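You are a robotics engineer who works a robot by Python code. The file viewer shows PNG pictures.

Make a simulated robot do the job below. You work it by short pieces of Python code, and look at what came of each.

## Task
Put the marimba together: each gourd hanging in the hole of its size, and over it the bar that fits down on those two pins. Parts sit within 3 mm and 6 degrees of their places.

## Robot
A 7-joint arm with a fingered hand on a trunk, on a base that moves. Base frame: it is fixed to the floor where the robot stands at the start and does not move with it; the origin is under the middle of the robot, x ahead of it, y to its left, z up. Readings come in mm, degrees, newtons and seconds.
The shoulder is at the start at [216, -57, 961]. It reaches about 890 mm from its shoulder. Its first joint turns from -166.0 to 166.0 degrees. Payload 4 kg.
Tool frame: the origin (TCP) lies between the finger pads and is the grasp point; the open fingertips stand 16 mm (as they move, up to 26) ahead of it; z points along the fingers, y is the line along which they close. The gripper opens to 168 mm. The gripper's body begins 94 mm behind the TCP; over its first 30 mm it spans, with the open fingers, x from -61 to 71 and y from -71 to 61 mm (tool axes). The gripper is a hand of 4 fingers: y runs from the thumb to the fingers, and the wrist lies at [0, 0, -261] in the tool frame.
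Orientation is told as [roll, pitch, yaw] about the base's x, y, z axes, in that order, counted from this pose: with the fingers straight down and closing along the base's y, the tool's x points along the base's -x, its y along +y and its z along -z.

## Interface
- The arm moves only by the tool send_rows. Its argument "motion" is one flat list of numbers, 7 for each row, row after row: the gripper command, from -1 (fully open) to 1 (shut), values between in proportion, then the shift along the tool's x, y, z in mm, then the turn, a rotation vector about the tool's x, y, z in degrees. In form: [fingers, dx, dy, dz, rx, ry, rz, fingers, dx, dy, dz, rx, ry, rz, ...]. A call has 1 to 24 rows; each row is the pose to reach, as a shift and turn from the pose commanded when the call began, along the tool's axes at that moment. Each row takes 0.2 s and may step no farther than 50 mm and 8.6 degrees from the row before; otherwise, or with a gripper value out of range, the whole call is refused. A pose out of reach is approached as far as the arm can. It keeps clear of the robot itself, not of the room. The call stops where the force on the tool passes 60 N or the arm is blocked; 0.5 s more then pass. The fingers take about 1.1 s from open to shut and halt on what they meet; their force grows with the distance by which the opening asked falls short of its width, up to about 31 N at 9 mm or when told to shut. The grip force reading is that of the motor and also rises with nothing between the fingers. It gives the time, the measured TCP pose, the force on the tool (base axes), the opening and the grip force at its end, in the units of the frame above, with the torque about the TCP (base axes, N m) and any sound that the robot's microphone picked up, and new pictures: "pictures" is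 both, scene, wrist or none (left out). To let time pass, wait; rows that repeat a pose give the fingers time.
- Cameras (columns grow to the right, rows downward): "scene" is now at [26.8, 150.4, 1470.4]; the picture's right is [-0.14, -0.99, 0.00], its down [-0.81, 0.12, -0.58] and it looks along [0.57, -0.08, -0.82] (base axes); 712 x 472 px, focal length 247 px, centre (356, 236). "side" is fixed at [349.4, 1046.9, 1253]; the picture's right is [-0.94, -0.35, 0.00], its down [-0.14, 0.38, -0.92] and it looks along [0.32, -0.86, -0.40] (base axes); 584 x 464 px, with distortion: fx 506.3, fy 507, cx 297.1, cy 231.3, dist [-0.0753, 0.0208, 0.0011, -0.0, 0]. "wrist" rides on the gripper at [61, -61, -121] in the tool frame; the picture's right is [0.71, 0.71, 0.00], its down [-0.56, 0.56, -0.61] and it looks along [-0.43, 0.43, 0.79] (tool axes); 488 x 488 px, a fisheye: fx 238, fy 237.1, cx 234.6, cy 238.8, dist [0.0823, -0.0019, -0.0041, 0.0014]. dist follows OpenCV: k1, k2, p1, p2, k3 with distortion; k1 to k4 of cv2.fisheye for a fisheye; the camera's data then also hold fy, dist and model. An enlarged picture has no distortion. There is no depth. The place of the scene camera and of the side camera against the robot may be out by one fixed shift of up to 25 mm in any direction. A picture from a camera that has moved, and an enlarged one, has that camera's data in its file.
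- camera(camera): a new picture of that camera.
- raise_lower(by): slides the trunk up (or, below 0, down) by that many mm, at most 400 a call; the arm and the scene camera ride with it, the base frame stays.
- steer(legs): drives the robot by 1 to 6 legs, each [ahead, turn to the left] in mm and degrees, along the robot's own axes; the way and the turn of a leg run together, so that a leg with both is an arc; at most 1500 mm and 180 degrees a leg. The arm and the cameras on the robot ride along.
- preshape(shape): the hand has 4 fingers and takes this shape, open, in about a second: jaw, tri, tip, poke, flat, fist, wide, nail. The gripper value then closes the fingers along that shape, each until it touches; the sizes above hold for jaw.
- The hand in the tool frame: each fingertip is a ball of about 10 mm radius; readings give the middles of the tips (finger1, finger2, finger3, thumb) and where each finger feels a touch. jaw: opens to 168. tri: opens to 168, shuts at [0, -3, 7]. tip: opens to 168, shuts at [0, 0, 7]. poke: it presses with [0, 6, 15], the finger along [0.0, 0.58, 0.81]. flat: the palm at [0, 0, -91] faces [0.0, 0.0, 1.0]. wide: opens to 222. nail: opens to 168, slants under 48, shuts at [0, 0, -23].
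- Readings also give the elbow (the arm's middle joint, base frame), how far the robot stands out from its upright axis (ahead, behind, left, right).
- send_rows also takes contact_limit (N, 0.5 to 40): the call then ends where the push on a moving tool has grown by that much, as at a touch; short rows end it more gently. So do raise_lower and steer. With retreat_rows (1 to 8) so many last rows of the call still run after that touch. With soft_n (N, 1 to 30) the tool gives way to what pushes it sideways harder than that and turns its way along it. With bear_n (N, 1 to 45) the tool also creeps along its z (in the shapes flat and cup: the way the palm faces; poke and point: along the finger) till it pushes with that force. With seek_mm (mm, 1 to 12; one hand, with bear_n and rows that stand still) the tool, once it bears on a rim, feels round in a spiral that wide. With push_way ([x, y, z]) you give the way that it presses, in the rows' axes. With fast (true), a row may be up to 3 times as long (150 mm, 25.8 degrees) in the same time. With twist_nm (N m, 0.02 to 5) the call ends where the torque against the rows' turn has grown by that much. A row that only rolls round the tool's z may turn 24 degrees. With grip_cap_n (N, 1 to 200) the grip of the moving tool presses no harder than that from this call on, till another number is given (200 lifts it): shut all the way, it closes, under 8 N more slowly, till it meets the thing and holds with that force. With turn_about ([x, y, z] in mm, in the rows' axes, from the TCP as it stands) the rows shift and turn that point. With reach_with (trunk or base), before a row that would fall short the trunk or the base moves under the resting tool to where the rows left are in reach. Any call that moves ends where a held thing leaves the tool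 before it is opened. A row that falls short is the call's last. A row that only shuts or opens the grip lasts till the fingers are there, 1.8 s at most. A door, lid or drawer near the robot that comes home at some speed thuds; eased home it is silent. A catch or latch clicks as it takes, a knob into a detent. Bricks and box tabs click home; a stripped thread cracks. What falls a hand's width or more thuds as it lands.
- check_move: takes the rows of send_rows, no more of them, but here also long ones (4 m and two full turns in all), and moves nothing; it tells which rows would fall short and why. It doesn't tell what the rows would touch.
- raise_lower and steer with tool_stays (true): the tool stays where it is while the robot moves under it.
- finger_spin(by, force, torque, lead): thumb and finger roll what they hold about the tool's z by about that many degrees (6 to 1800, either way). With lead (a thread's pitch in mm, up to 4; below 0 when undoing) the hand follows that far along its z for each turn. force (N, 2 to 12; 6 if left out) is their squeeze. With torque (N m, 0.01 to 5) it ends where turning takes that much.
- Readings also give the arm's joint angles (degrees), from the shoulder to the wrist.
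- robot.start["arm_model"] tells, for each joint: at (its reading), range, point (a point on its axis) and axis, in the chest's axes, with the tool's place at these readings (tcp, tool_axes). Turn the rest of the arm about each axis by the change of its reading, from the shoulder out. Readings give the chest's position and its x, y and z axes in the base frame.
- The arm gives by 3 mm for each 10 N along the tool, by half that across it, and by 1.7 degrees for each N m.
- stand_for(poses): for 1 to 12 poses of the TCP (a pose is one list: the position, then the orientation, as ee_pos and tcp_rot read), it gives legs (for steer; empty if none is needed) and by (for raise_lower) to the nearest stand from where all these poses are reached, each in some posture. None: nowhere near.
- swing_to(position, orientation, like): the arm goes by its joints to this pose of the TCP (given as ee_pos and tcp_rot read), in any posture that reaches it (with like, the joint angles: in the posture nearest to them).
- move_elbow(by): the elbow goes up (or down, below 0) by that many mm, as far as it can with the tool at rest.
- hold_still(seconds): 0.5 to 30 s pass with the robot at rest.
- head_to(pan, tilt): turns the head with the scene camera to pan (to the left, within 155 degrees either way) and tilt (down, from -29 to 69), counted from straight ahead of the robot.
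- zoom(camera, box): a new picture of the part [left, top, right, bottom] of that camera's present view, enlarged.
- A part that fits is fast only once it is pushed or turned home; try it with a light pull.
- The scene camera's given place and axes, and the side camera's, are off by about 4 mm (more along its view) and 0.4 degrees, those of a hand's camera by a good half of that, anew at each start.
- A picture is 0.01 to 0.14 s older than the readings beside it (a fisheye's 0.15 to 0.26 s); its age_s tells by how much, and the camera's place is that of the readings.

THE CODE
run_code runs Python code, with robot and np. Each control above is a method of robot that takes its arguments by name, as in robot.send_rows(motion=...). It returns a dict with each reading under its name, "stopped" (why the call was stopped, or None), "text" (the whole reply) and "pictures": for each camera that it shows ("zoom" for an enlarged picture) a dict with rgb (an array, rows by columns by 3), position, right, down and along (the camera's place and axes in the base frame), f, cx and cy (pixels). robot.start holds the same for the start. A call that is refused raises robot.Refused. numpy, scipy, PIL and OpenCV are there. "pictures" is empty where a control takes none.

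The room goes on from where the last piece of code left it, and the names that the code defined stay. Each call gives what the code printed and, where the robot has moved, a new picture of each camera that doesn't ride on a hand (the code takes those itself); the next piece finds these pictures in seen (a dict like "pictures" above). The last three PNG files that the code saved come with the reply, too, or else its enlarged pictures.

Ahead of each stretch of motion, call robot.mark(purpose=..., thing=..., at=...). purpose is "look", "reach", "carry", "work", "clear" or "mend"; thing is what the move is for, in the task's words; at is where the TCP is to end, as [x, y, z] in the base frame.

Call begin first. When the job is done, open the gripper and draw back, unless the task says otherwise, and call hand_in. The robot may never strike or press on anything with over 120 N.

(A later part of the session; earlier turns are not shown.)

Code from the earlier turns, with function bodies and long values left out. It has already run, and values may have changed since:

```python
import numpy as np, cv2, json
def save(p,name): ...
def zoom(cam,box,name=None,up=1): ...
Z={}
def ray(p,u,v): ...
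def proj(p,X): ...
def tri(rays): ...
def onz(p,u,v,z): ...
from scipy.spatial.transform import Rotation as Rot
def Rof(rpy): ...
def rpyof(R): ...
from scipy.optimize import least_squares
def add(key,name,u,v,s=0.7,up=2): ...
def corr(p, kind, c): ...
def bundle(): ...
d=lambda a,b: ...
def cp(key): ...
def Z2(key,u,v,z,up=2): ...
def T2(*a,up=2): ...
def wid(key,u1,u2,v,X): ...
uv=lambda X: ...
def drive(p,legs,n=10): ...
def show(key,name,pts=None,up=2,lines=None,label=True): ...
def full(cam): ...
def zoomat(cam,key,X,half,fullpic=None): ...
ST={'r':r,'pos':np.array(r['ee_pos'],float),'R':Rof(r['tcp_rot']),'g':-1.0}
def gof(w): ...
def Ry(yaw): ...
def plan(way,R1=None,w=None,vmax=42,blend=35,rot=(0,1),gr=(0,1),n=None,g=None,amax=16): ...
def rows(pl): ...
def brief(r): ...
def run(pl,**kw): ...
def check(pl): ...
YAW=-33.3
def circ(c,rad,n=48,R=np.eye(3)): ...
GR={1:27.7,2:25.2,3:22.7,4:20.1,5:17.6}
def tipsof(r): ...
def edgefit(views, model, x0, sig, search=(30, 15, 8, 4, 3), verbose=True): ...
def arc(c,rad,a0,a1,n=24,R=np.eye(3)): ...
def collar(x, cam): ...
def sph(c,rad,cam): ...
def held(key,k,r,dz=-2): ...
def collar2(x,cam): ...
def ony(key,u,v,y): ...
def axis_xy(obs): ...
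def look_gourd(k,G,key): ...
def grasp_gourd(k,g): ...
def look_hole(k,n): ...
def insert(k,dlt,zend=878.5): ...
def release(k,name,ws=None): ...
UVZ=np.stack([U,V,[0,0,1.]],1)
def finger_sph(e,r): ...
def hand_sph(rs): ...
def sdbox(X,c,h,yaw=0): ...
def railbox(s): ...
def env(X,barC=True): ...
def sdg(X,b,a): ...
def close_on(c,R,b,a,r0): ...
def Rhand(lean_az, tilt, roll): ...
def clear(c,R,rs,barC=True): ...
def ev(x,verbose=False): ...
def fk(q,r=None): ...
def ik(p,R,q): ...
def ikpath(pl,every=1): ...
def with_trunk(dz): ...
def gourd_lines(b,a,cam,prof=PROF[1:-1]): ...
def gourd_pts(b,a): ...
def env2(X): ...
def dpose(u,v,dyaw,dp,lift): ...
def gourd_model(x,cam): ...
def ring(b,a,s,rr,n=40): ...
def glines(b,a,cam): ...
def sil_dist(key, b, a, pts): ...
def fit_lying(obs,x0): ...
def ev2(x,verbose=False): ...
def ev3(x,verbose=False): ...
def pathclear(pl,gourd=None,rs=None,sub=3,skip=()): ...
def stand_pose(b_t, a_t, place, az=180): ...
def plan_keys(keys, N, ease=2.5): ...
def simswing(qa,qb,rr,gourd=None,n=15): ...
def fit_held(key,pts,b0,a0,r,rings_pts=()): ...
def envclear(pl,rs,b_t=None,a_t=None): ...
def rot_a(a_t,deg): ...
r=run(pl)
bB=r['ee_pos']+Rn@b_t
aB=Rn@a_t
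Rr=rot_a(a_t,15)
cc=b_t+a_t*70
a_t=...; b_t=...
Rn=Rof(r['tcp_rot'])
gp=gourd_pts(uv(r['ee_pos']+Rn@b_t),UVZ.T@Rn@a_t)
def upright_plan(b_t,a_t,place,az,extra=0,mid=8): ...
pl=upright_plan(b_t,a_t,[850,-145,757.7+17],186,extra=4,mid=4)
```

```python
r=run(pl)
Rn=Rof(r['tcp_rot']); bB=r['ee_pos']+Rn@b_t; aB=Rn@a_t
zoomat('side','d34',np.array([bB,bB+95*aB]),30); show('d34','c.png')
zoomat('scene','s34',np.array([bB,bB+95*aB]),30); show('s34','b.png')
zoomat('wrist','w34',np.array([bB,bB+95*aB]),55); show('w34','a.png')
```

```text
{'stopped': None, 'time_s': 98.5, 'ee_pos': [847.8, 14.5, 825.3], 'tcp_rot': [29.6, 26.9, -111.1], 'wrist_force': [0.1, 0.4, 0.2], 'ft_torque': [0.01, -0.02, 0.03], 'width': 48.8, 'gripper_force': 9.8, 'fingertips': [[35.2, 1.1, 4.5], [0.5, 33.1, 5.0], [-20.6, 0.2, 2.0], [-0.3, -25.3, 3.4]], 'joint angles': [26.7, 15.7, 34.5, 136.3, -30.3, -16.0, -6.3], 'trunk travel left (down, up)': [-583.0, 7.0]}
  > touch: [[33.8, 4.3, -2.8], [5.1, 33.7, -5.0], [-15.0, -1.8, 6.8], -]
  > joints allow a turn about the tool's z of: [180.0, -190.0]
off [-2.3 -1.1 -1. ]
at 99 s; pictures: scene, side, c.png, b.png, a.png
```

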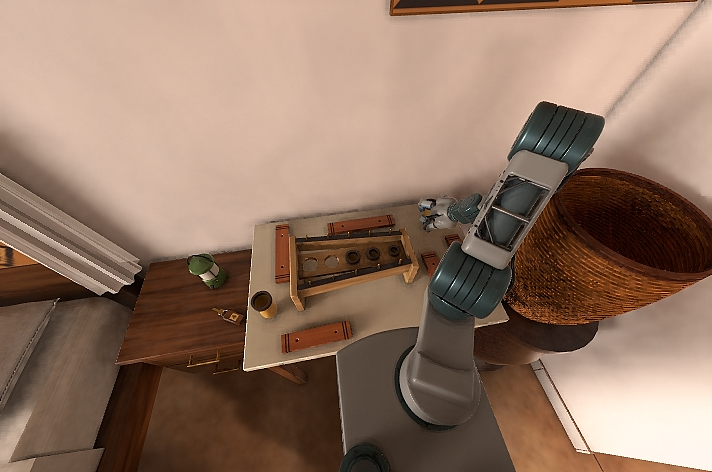

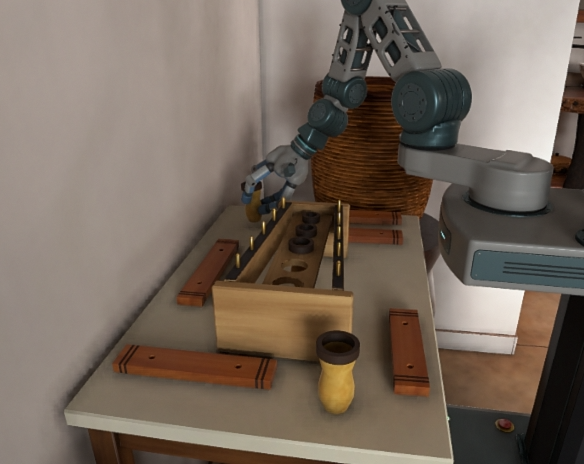

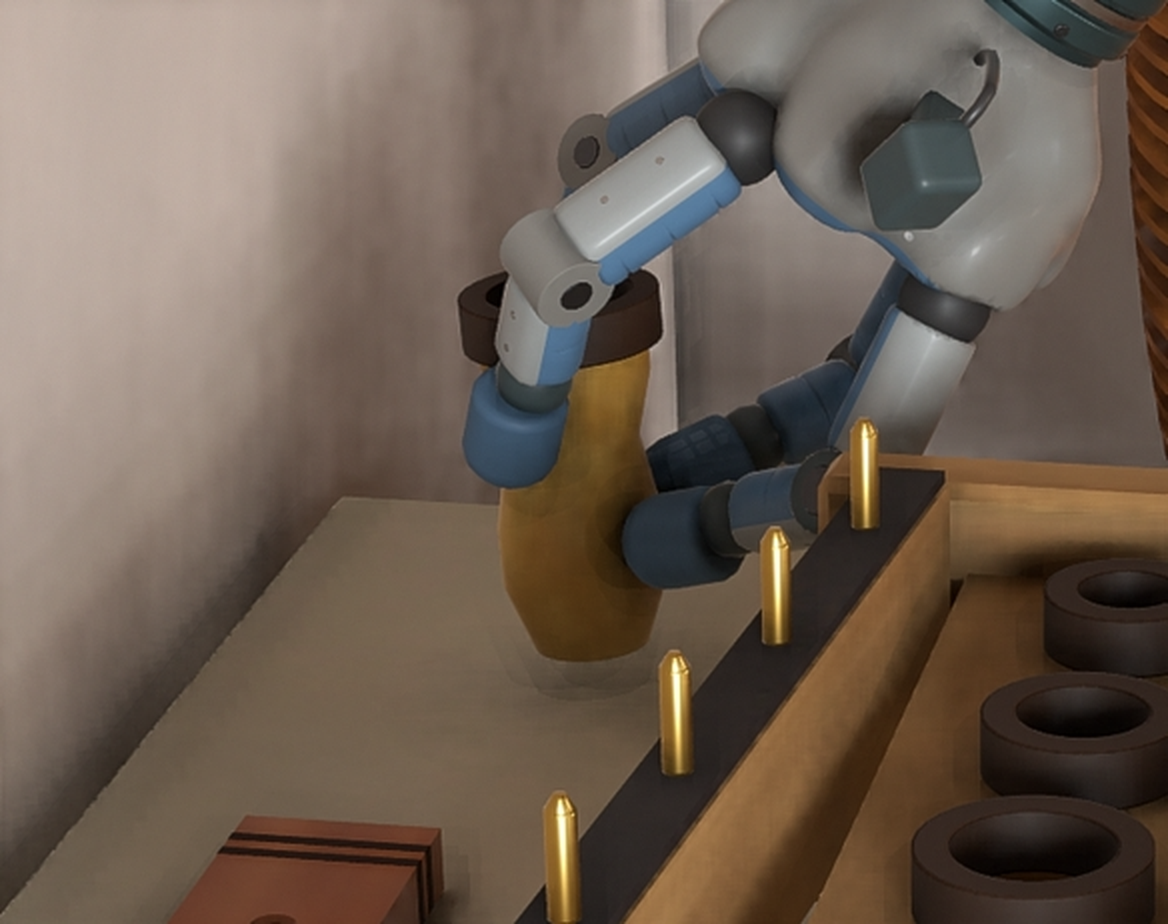

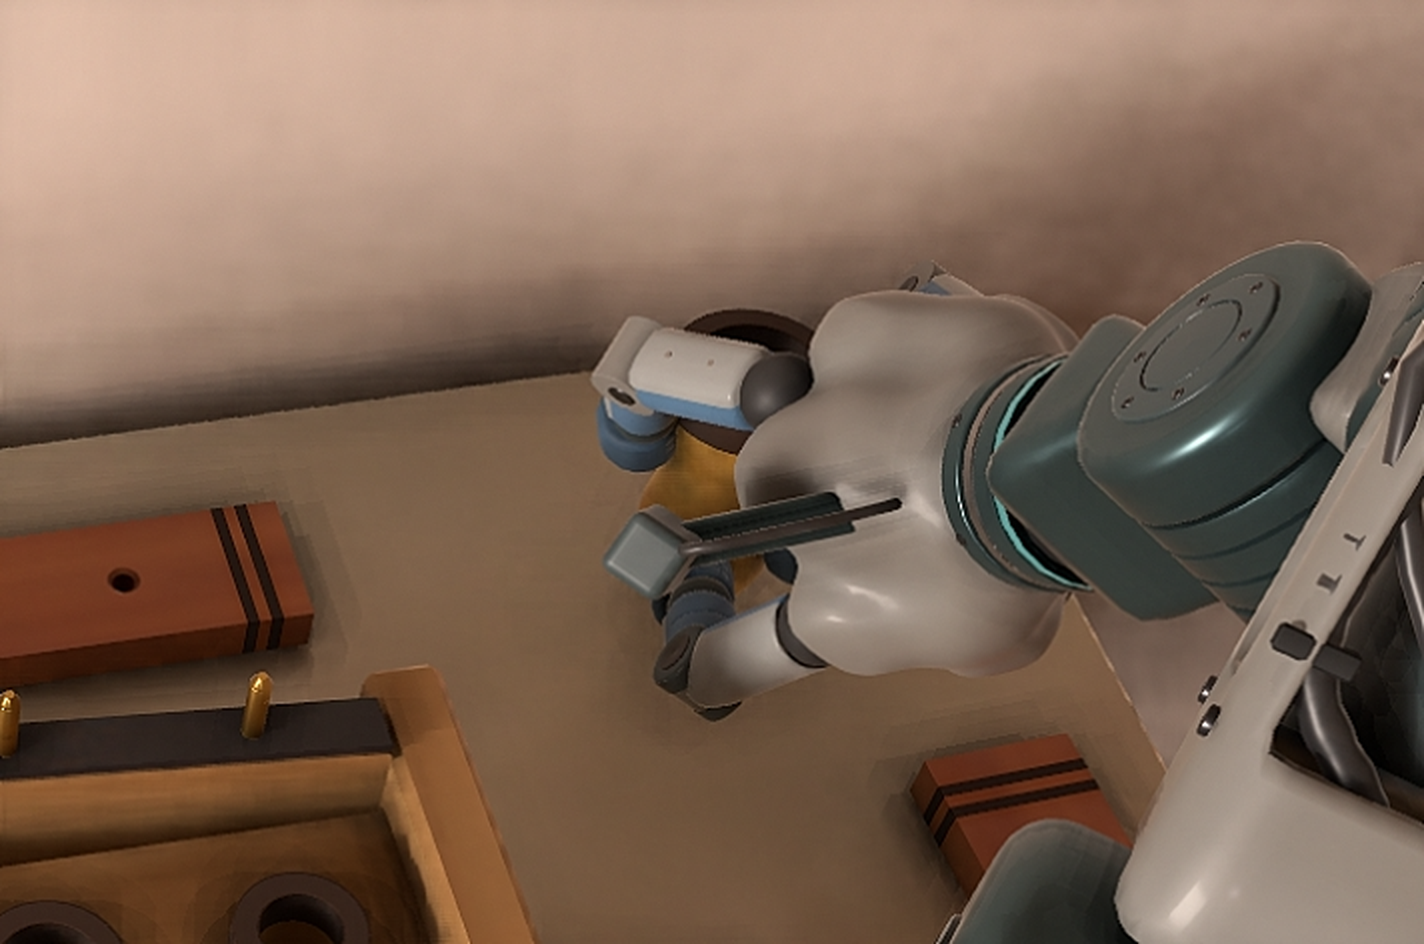

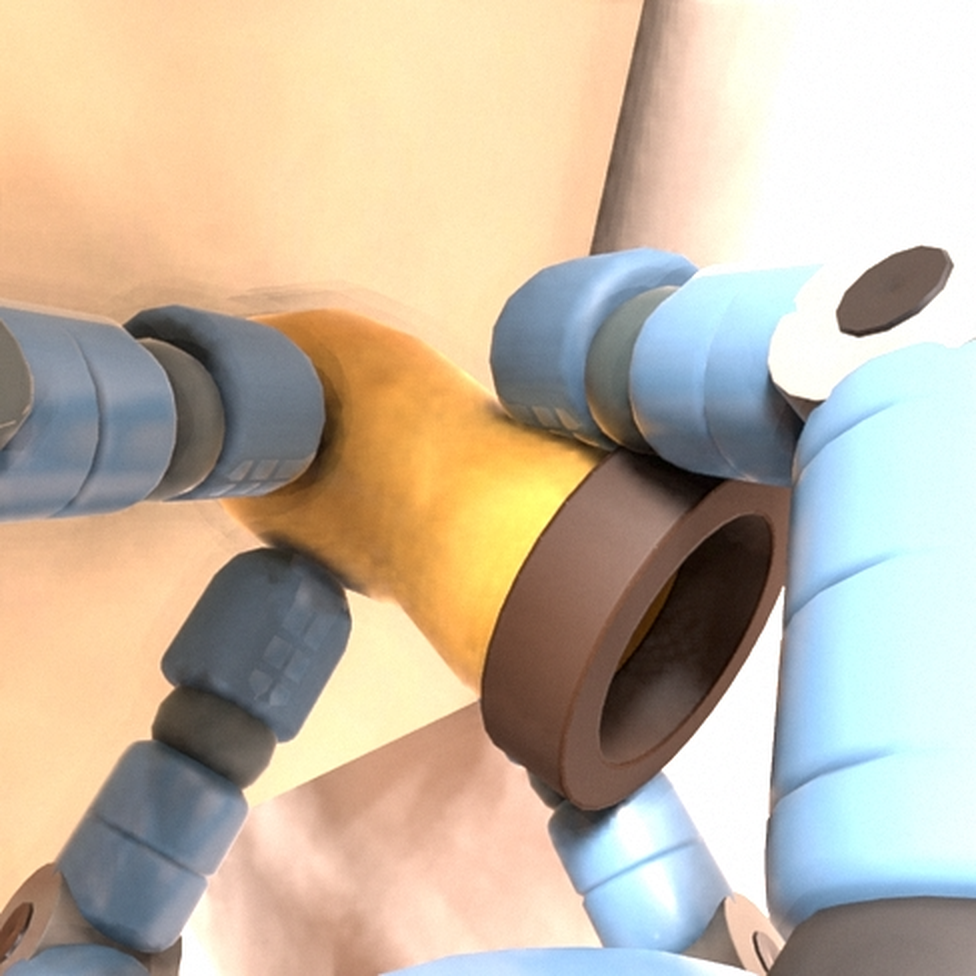

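```python
def fit_world(obs,rings_obs,b0,a0):
    def pose(x):
        a=a0+np.r_[x[3:5]/100,0]; return b0+x[:3],a/np.linalg.norm(a)
    def res(x):
        b,a=pose(x); out=[sil_dist(k,b,a,(np.array(p)+.5)/2-.5) for k,p in obs.items()]
        for k,s,rr,qs in rings_obs:
            L=proj(cp(k),ring(b,a,s,rr,400)); out.append([np.linalg.norm(L-((np.array(q)+.5)/2-.5),axis=1).min() for q in qs])
        return np.concatenate(out)
    s=least_squares(res,np.ones(5),diff_step=1e-3,loss='soft_l1'); print(np.round(s.fun,1)); b,a=pose(s.x); print(uv(b),np.round(np.degrees(uv(a)[:2]),1)); return b,a
wo={'w34':[(222,503),(250,540),(360,595),(395,601),(435,645),(480,693),(485,735),(520,768),(565,800),(600,808),(720,710),(775,600),(258,317),(330,310),(395,332),(460,370),(495,402)]}
wr=[('w34',82,25.2,[(600,462),(530,548),(488,645)]),('w34',95,25.2,[(700,503),(625,595),(575,700)])]
do={'d34':[(458,300),(462,350),(480,282),(660,285),(662,335),(650,360),(641,430),(499,520),(504,585),(520,620),(540,653),(590,661),(640,650),(655,610)]}
b1,a1=fit_world(wo,wr,bB,aB); b2,a2=fit_world({**wo,**do},wr,bB,aB)
show('d34','a.png',lines=glines(b2,a2,cp('d34'))+[[b2,b2+[0,0,95]]]); show('s34','b.png',lines=glines(b2,a2,cp('s34')))
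```

```text
[-0.3  1.2 -2.5 -6.  -4.3 -3.1  0.5  1.1  0.5 -0.3  3.1 -0.1  0.6  1.  -1.5 -1.1 -3.2  0.3  0.2  0.8  0.2  0.8  0.8]
[ 842.4 -147.5  774.6] [ 3.6 -0.3]
[ 7.3  6.7  0.8 -3.1 -0.6  0.1  3.5  4.5  3.5  4.6  6.5  2.7  5.2  5.5  0.3 -0.7 -2.6  2.4  2.8  0.3 -0.7 -1.6 -1.  -1.5 -0.2  0.8  1.2  0.1 -0.4  0.5 -0.9
  3.4  2.   0.9  0.9  1.   2.7]
[ 848.  -150.4  771.5] [ 2.8 -0.8]
at 99 s; pictures: a.png, b.png
```

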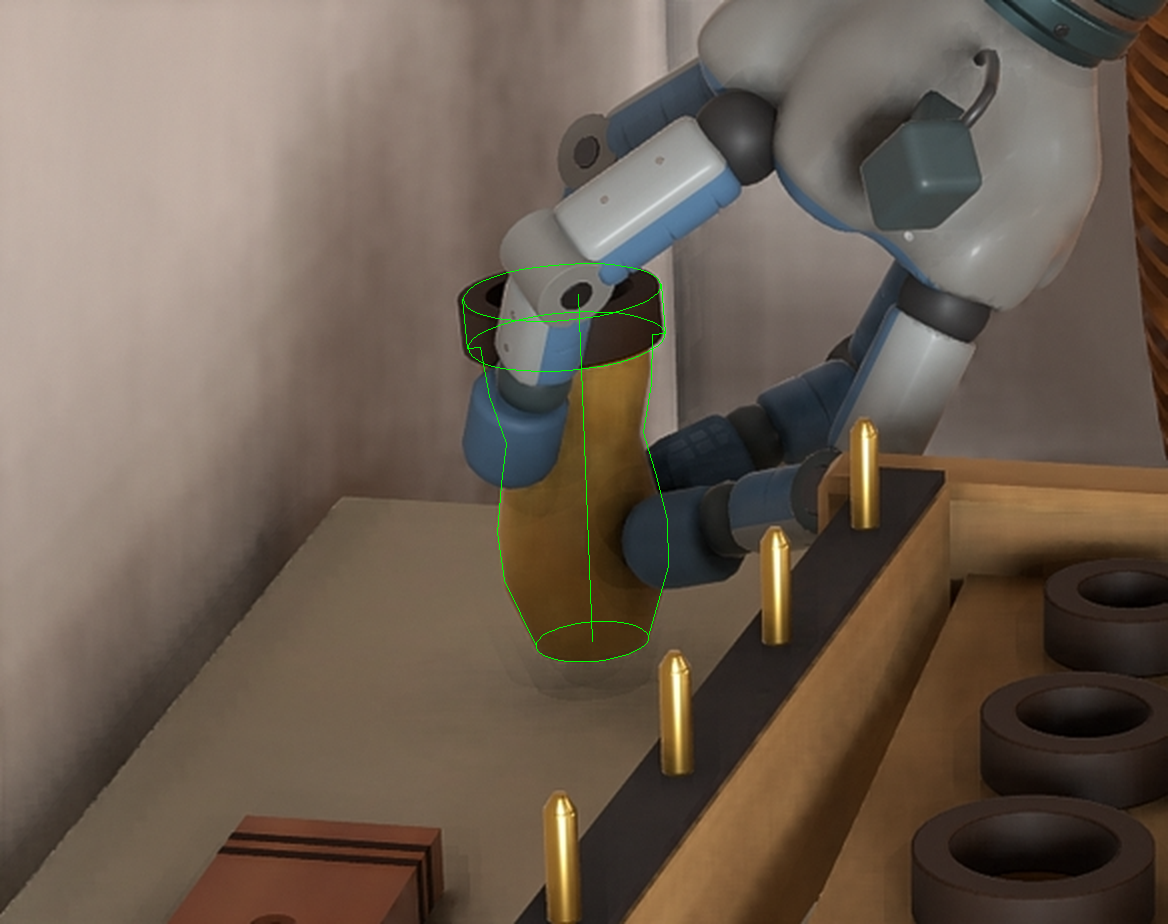

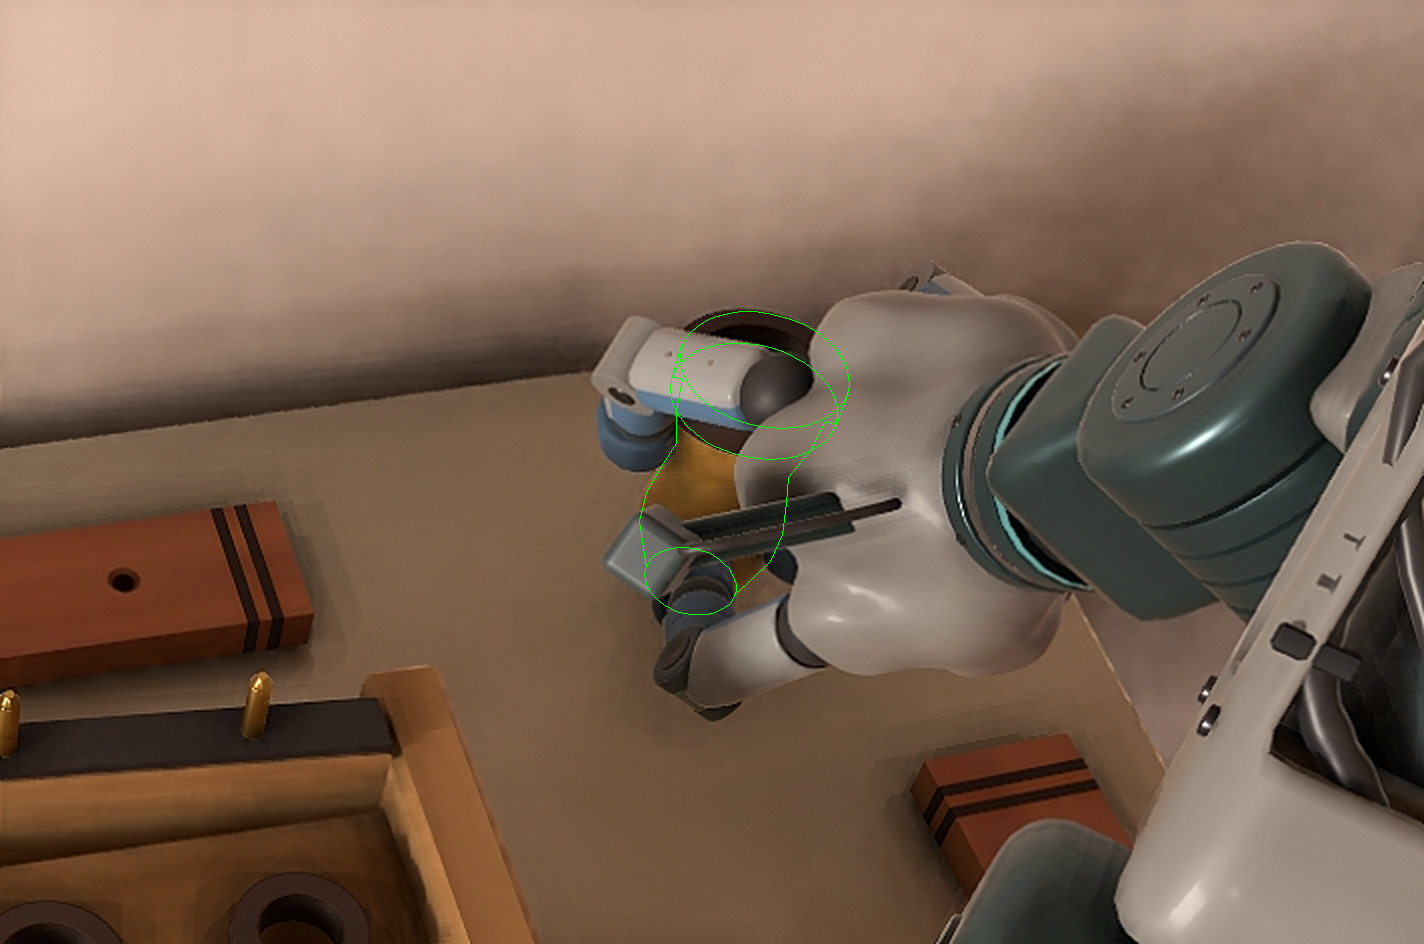

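```python
Rc=Rot.from_rotvec(np.cross(a2,[0,0,1.])).as_matrix()
foot=b2.copy(); pa=foot+Rc@(ST['pos']-foot)+[0,0,-8]
pl=plan([pa],Rc@ST['R'],vmax=4,amax=3)
pl+=[(pa+[0,0,-d],pl[-1][1],ST['g']) for d in (2,4,5.5,7,8.5)]
r=run(pl,contact_limit=2.0)
zoomat('side','d35',np.array([bB,bB+95*aB]),30); show('d35','a.png',lines=[circ(np.r_[b2[:2],757.7],14.7),[b2,b2+[0,0,95]]])
```

```text
{'stopped': "stopped in row 9: the force on the tool changed by as much as was asked; the commanded pose now lies on the row's line, as far along as the tool got", 'time_s': 101.0, 'ee_pos': [847.8, 14.8, 811.8], 'tcp_rot': [32.4, 27.3, -109.8], 'wrist_force': [-1.0, 0.4, 1.6], 'ft_torque': [0.05, -0.02, -0.02], 'width': 48.8, 'gripper_force': 9.5, 'fingertips': [[35.2, 1.1, 4.5], [0.5, 33.1, 5.0], [-20.6, 0.2, 2.0], [-0.3, -25.3, 3.4]], 'joint angles': [28.0, 15.4, 39.7, 137.2, -33.3, -22.7, -11.7], 'trunk travel left (down, up)': [-583.0, 7.0]}
  > touch: [[41.0, 5.3, -14.9], [5.0, 33.2, -4.1], [-13.3, -0.8, 7.0], -]
  > joints allow a turn about the tool's z of: [190.0, -190.0]
  > stopped in row 9: the force on the tool changed by as much as was asked; the commanded pose now lies on the row's line, as far along as the tool got
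off [ 0.5 -1.   2.6]
at 101 s; pictures: scene, side, a.png
```

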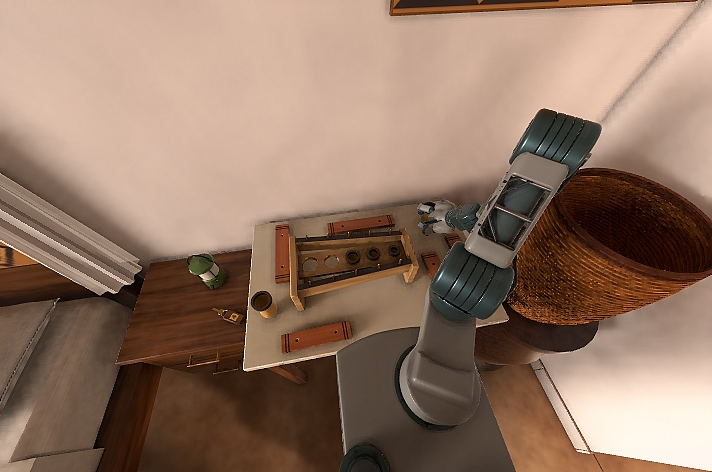

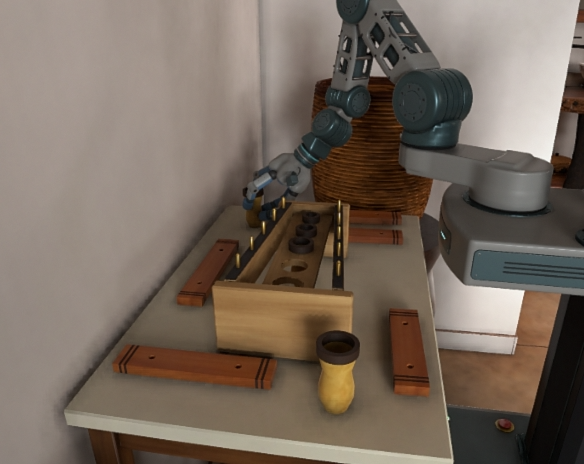

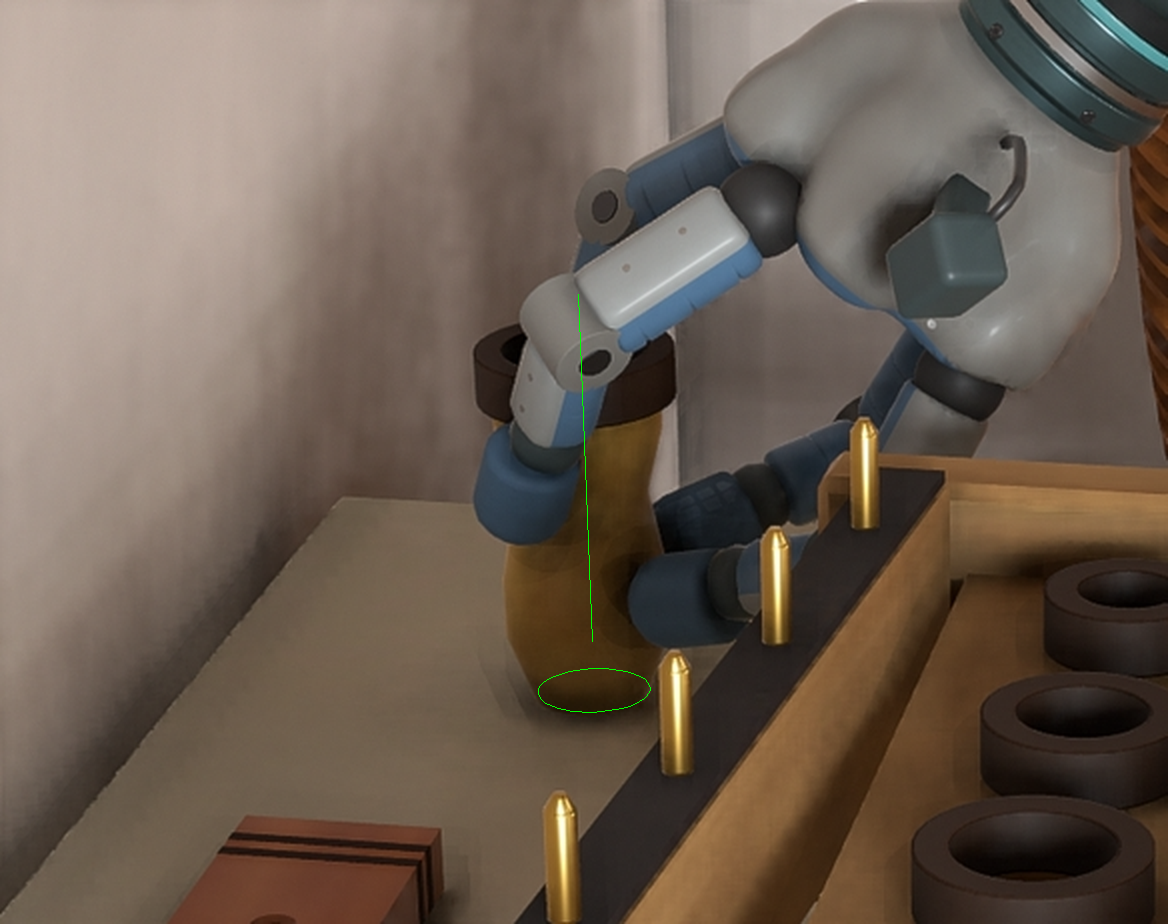

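```python
r=run([(ST['pos'].copy(),ST['R'],gof(w)) for w in (60,88)])
zoomat('side','d36',np.array([bB,bB+95*aB]),30); show('d36','a.png',lines=[circ(np.r_[b2[:2],757.7],14.7),[b2,b2+[0,0,95]]])
gs=uv(np.r_[b2[:2],757.7])+[-2,1,0]; up3=np.array([1e-4,0,1.])
YAW2=YAW-90
top=UVZ@(gs+[0,0,95])
pl=plan([top+[0,0,-11]],Ry(YAW2),vmax=8,amax=5); pathclear(pl,(gs,up3)); check(pl); q=ikpath(pl,3)
```

```text
{'stopped': None, 'time_s': 102.4, 'ee_pos': [847.8, 15.0, 811.5], 'tcp_rot': [32.3, 27.4, -109.9], 'wrist_force': [0.1, 0.6, 0.2], 'ft_torque': [0.01, -0.01, -0.01], 'width': 87.1, 'gripper_force': 0.2, 'fingertips': [[52.9, -1.1, 6.5], [-0.4, 52.4, 6.7], [-52.7, 0.4, 6.0], [-0.4, -53.6, 7.0]], 'joint angles': [28.0, 15.4, 39.7, 137.2, -33.2, -22.7, -11.7], 'trunk travel left (down, up)': [-583.0, 7.0]}
  > mean force: [0.06, -0.25, 0.44]
  > joints allow a turn about the tool's z of: [190.0, -190.0]
off [ 0.   0.2 -0.3]
{'table': (13.9, 0), 'endR': (32.9, 0), 'barE': (24.1, 0), 'gourd': (8.7, 0)}
6 rows every row is in reach
fingertips at the last pose, as now bent (base frame): [[888.0, 62.0, 833.0], [903.0, -11.0, 833.0], [830.0, -26.0, 834.0], [814.0, 47.0, 833.0]]
0 [ 835.4 -150.6  814.4] [24, 16, 35, 135, -26, -15, -3] 0.0
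3 [ 843.4 -149.7  834.9] [15, 13, 31, 116, -7, 23, 17] 0.0
5 [ 846.  -149.4  841.7] [13, 9, 37, 101, 0, 43, 20] 0.0
at 103 s; pictures: scene, side, a.png
```

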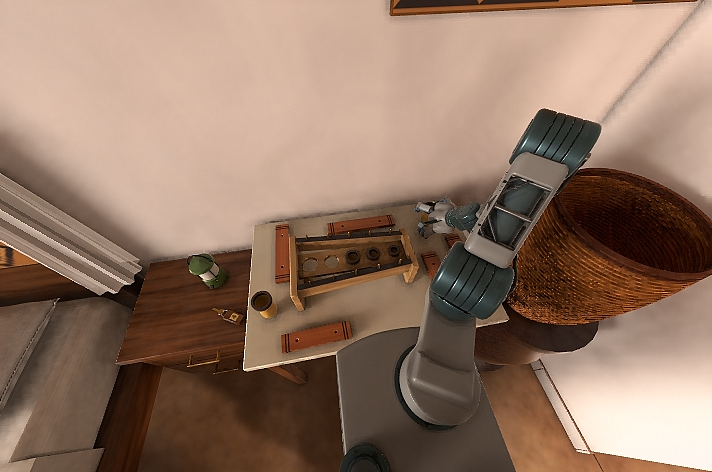

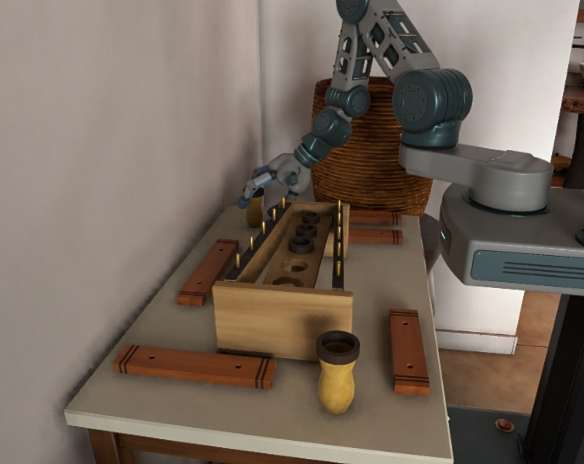

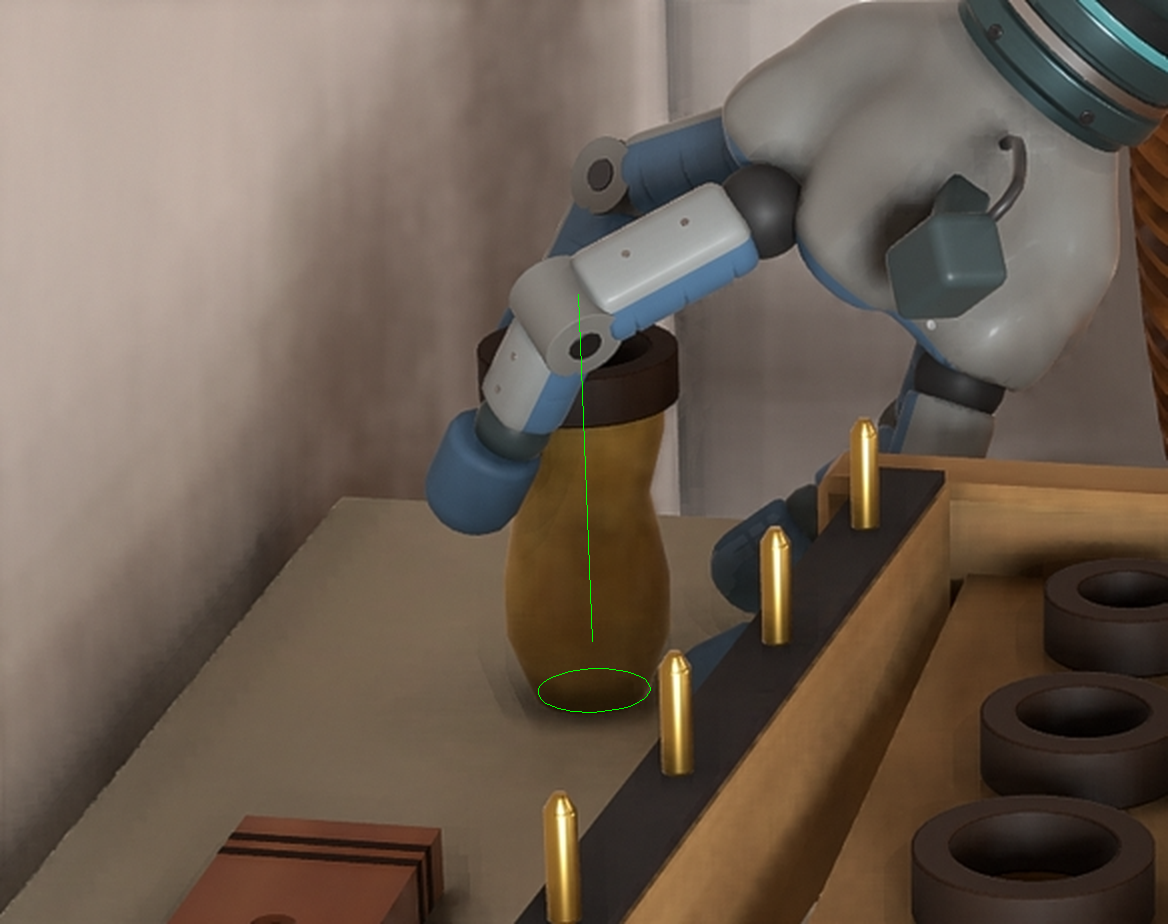

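```python
for p,R,g in pl: print(np.round(p,1),np.round(rpyof(R),1),round(g,2))
print(top, ST['pos'], YAW, YAW2, GR)
Z['wa']=full('wrist'); show('wa','a.png',{'top':top},lines=[circ(top,GR[2])])
Z['da']=full('side'); show('da','b.png',{'top':top})
Z['sa']=full('scene'); show('sa','c.png',{'top':top})
```

```text
[848.8  15.1 814.4] [  27.5   24.3 -112.6] -0.05
[851.3  15.9 821.2] [  21.3   19.9 -115.8] -0.05
[853.8  16.7 828. ] [  14.9   14.6 -118.8] -0.05
[856.4  17.5 834.9] [   8.8    9.  -121. ] -0.05
[858.3  18.1 840. ] [   3.7    3.9 -122.5] -0.05
[858.9  18.3 841.7] [   0.     0.  -123.3] -0.05
[858.9  18.3 852.7] [847.8  14.8 811.8] -33.3 -123.3 {1: 27.7, 2: 25.2, 3: 22.7, 4: 20.1, 5: 18.0}
at 103 s; pictures: a.png, b.png, c.png
```

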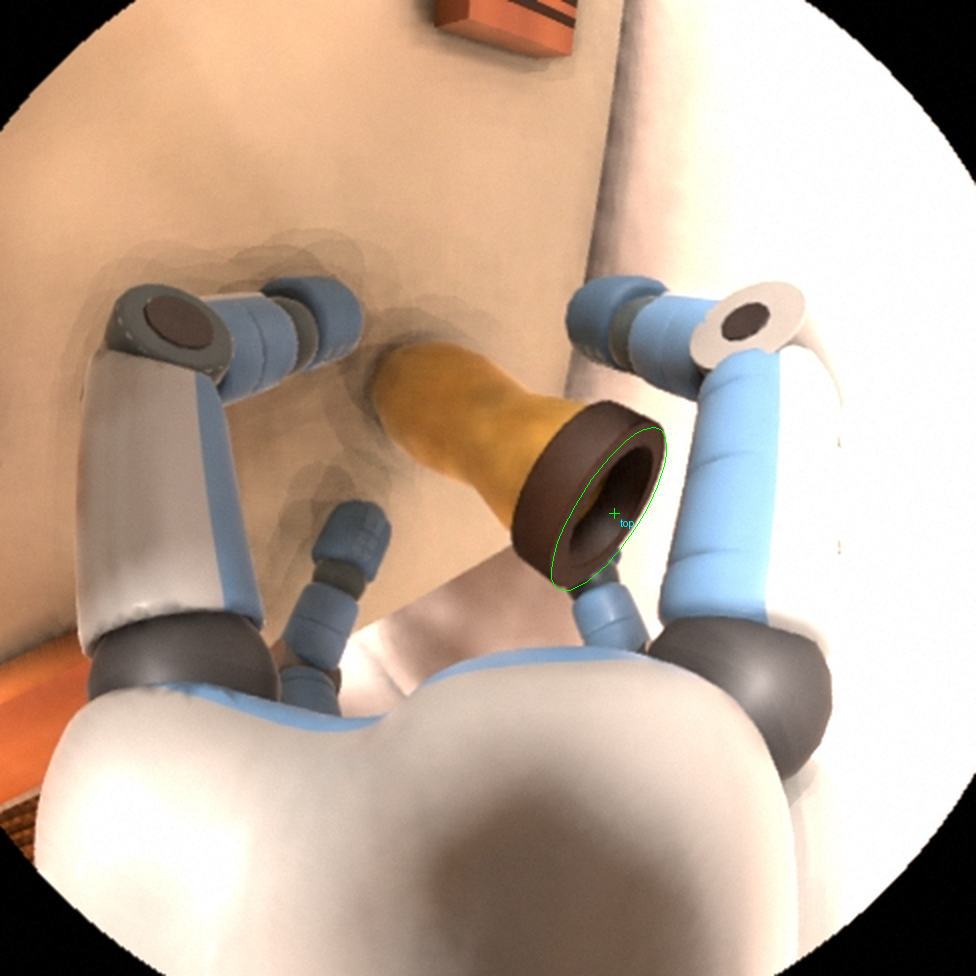

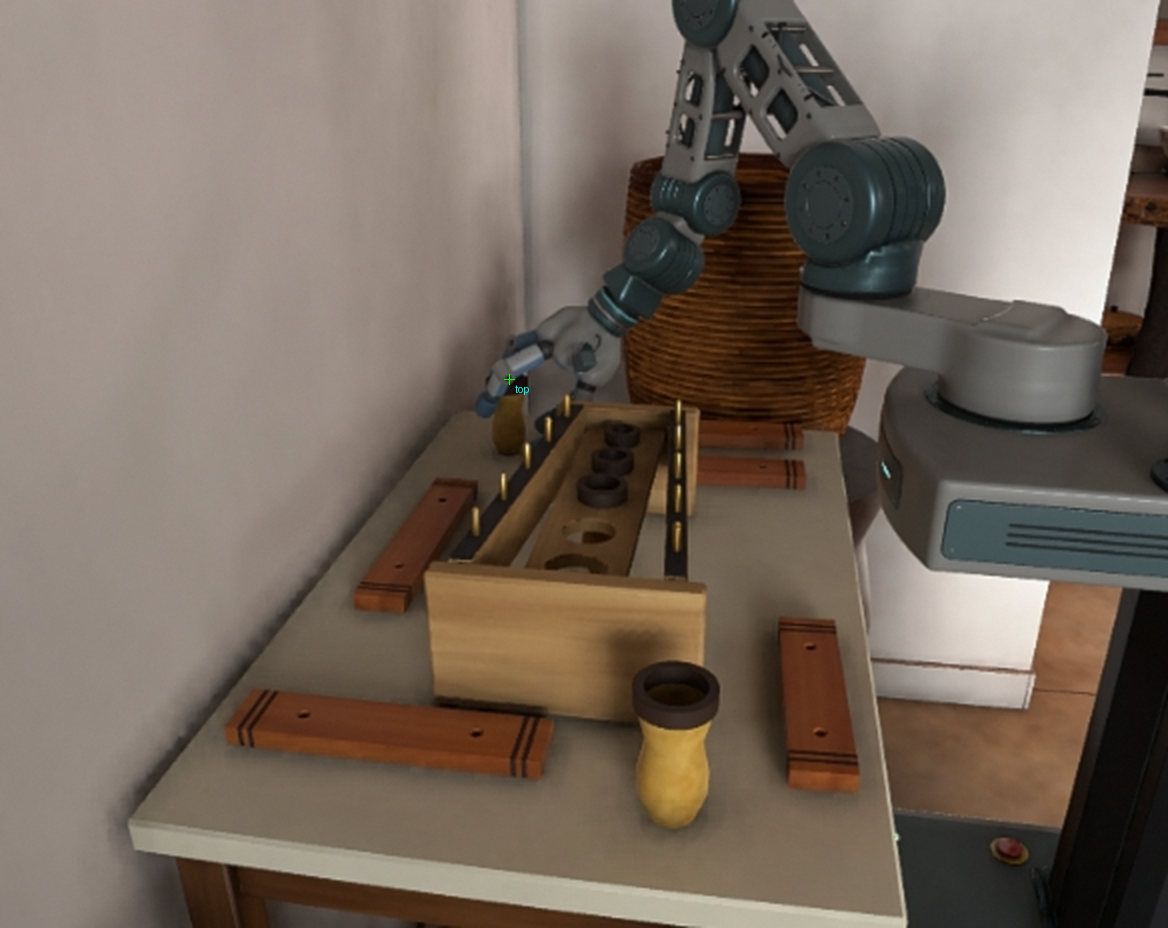

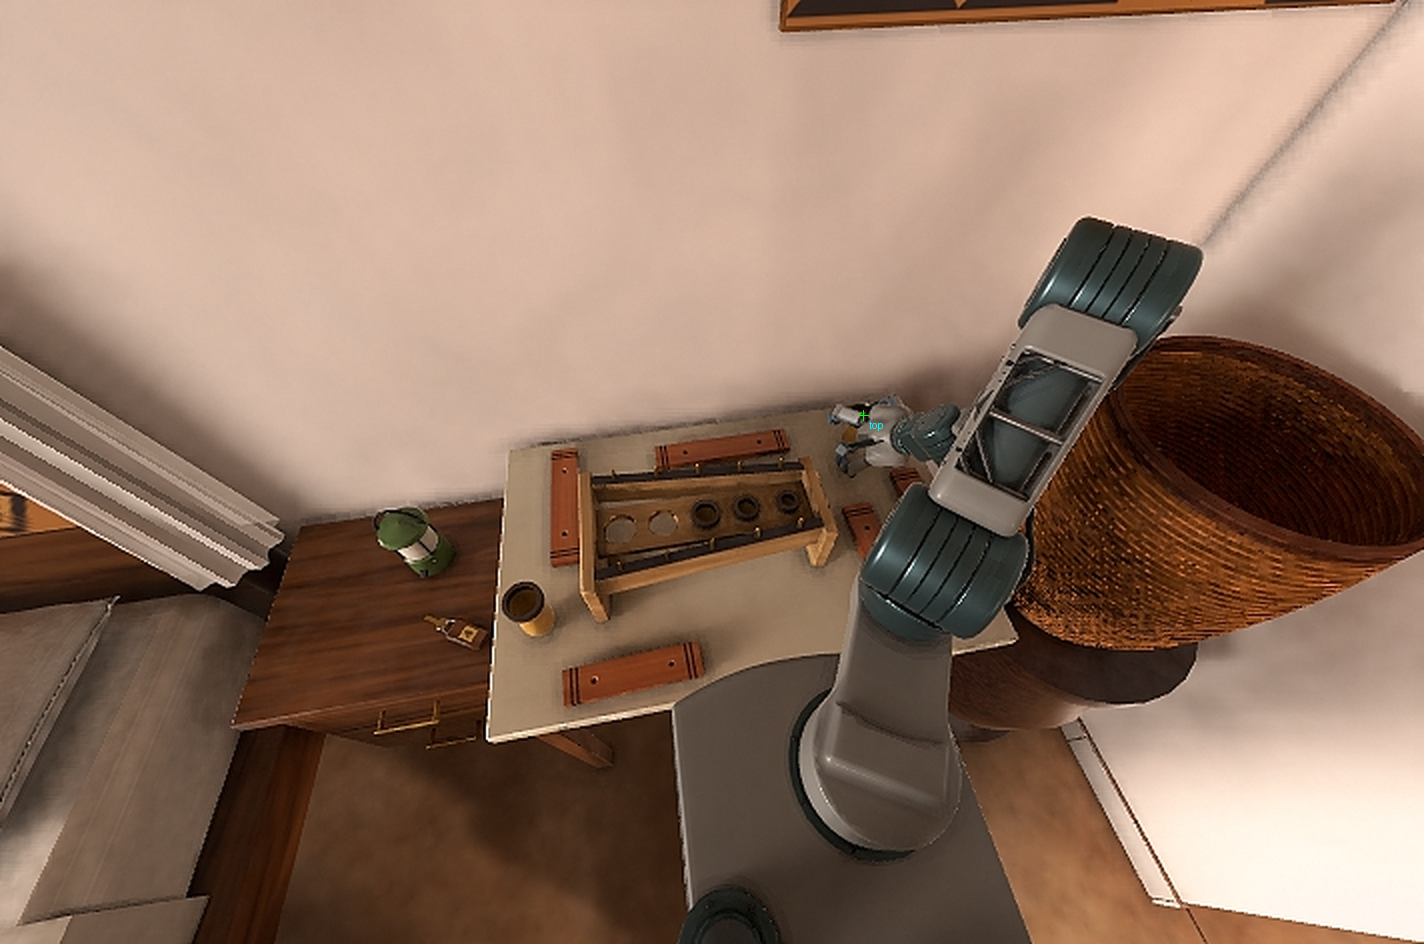

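```python
robot.mark(purpose='reach',thing='second largest gourd',at=(top+[0,0,-11]).tolist())
r=run(pl)
import time; time.sleep(0.3)
zoomat('wrist','wb',circ(top,GR[2]),45)
x=edgefit(['wb'],collar,np.r_[top,GR[2],GR[2]-6.6,12.9],[10,10,.05,2,2,.3],search=(25,14,8,4,3))
show('wb','a.png',{'G':top},lines=collar(x,cp('wb'))); print(x, x[:3]-r['ee_pos'])
zoomat('side','db',np.array([top,top-[0,0,95]]),30); show('db','b.png',{'G':top},lines=[circ(top,GR[2])])
print(r['fingertips'])
```

```text
{'stopped': None, 'time_s': 104.2, 'ee_pos': [857.4, 18.0, 841.3], 'tcp_rot': [0.2, 0.2, -123.3], 'wrist_force': [0.2, 0.5, -0.5], 'ft_torque': [-0.02, 0.0, -0.01], 'width': 87.2, 'gripper_force': 0.0, 'fingertips': [[52.9, -1.1, 6.5], [-0.4, 52.4, 6.7], [-52.7, 0.4, 6.0], [-0.4, -53.6, 7.0]], 'joint angles': [13.5, 9.5, 36.4, 101.2, -0.3, 42.2, 20.2], 'trunk travel left (down, up)': [-583.0, 7.0]}
  > joints allow a turn about the tool's z of: [160.0, -200.0]
off [-1.5 -0.3 -0.4]
fit [858.6, 17.06, 852.7, 26.31, 19.84, 13.35] n 90 med 0.24
[858.6  17.1 852.7  26.3  19.8  13.3] [ 1.2 -0.9 11.4]
[[52.9, -1.1, 6.5], [-0.4, 52.4, 6.7], [-52.7, 0.4, 6.0], [-0.4, -53.6, 7.0]]
at 104 s; pictures: scene, side, a.png, b.png
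```

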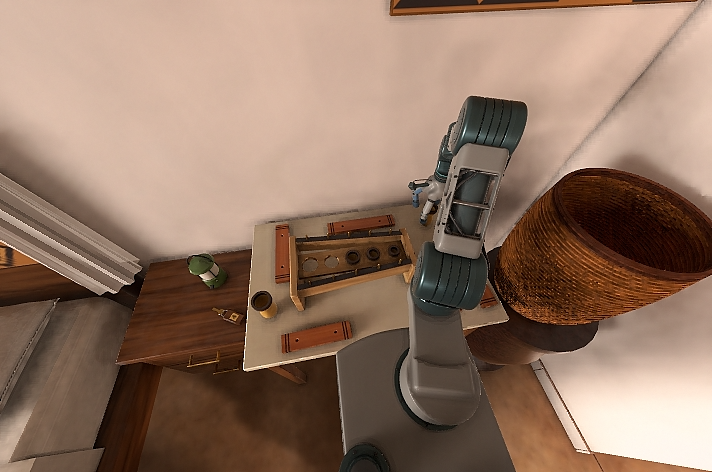

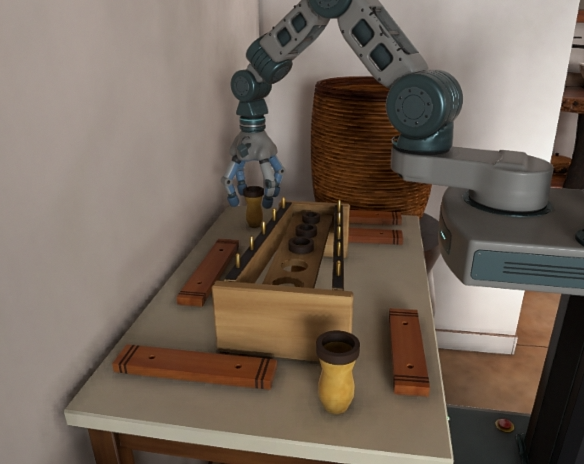

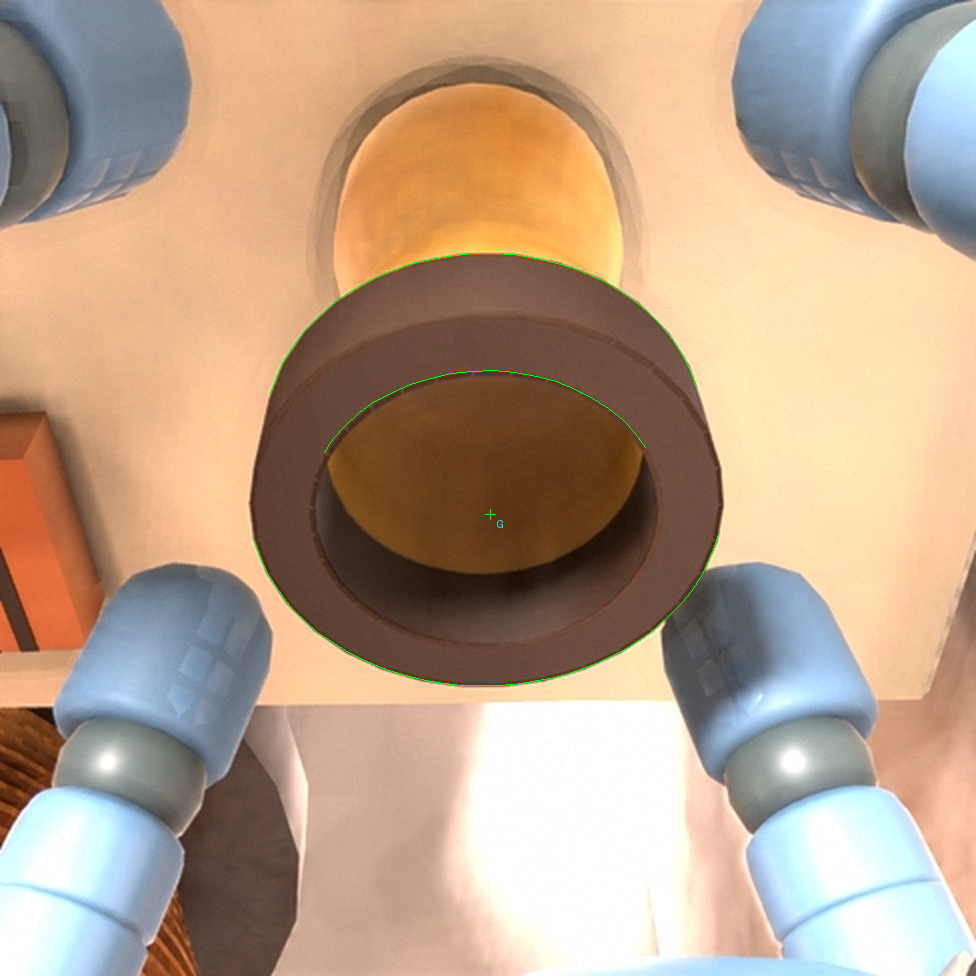

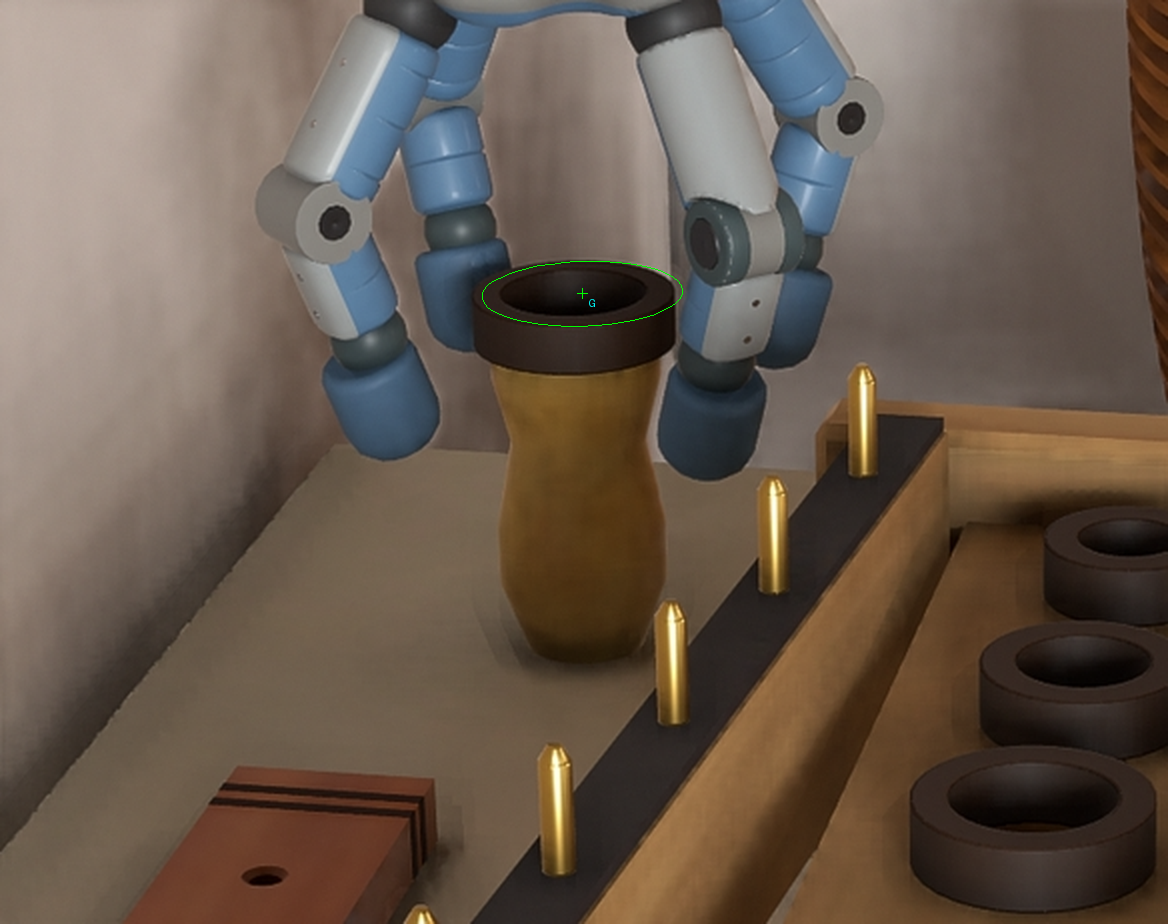

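```python
r=run([(ST['pos']+[0.5,-0.3,0],ST['R'],gof(62)),(ST['pos']+[0.5,-0.3,0],ST['R'],1.0)],grip_cap_n=10)
ft=np.array(r['fingertips']); print(r['width'],2*GR[2]-13.3,r['gripper_force'])
time.sleep(0.3)
zoomat('wrist','wb',circ(top,GR[2]),45); show('wb','a.png',{'G':top})
zoomat('side','db',np.array([top,top-[0,0,95]]),30); show('db','b.png',{'G':top},lines=[circ(top,GR[2])])
```

```text
{'stopped': None, 'time_s': 106.3, 'ee_pos': [858.8, 17.4, 839.0], 'tcp_rot': [0.3, 0.2, -123.2], 'wrist_force': [0.7, 0.0, 0.7], 'ft_torque': [0.01, 0.0, -0.02], 'width': 39.0, 'gripper_force': 9.8, 'fingertips': [[27.3, -0.1, 5.5], [0.5, 28.1, 6.8], [-29.1, 0.1, 6.1], [0.6, -29.2, 5.7]], 'joint angles': [13.5, 9.4, 36.5, 101.0, -0.3, 42.1, 20.2], 'trunk travel left (down, up)': [-583.0, 7.0]}
  > touch: [[21.9, -0.5, 2.3], [-0.6, 20.8, 6.1], [-24.4, -0.7, 1.1], [0.3, -21.9, 5.7]]
  > joints allow a turn about the tool's z of: [160.0, -200.0]
off [-0.6 -0.6 -2.7]
39.0 37.099999999999994 9.8
at 106 s; pictures: scene, side, a.png, b.png
```

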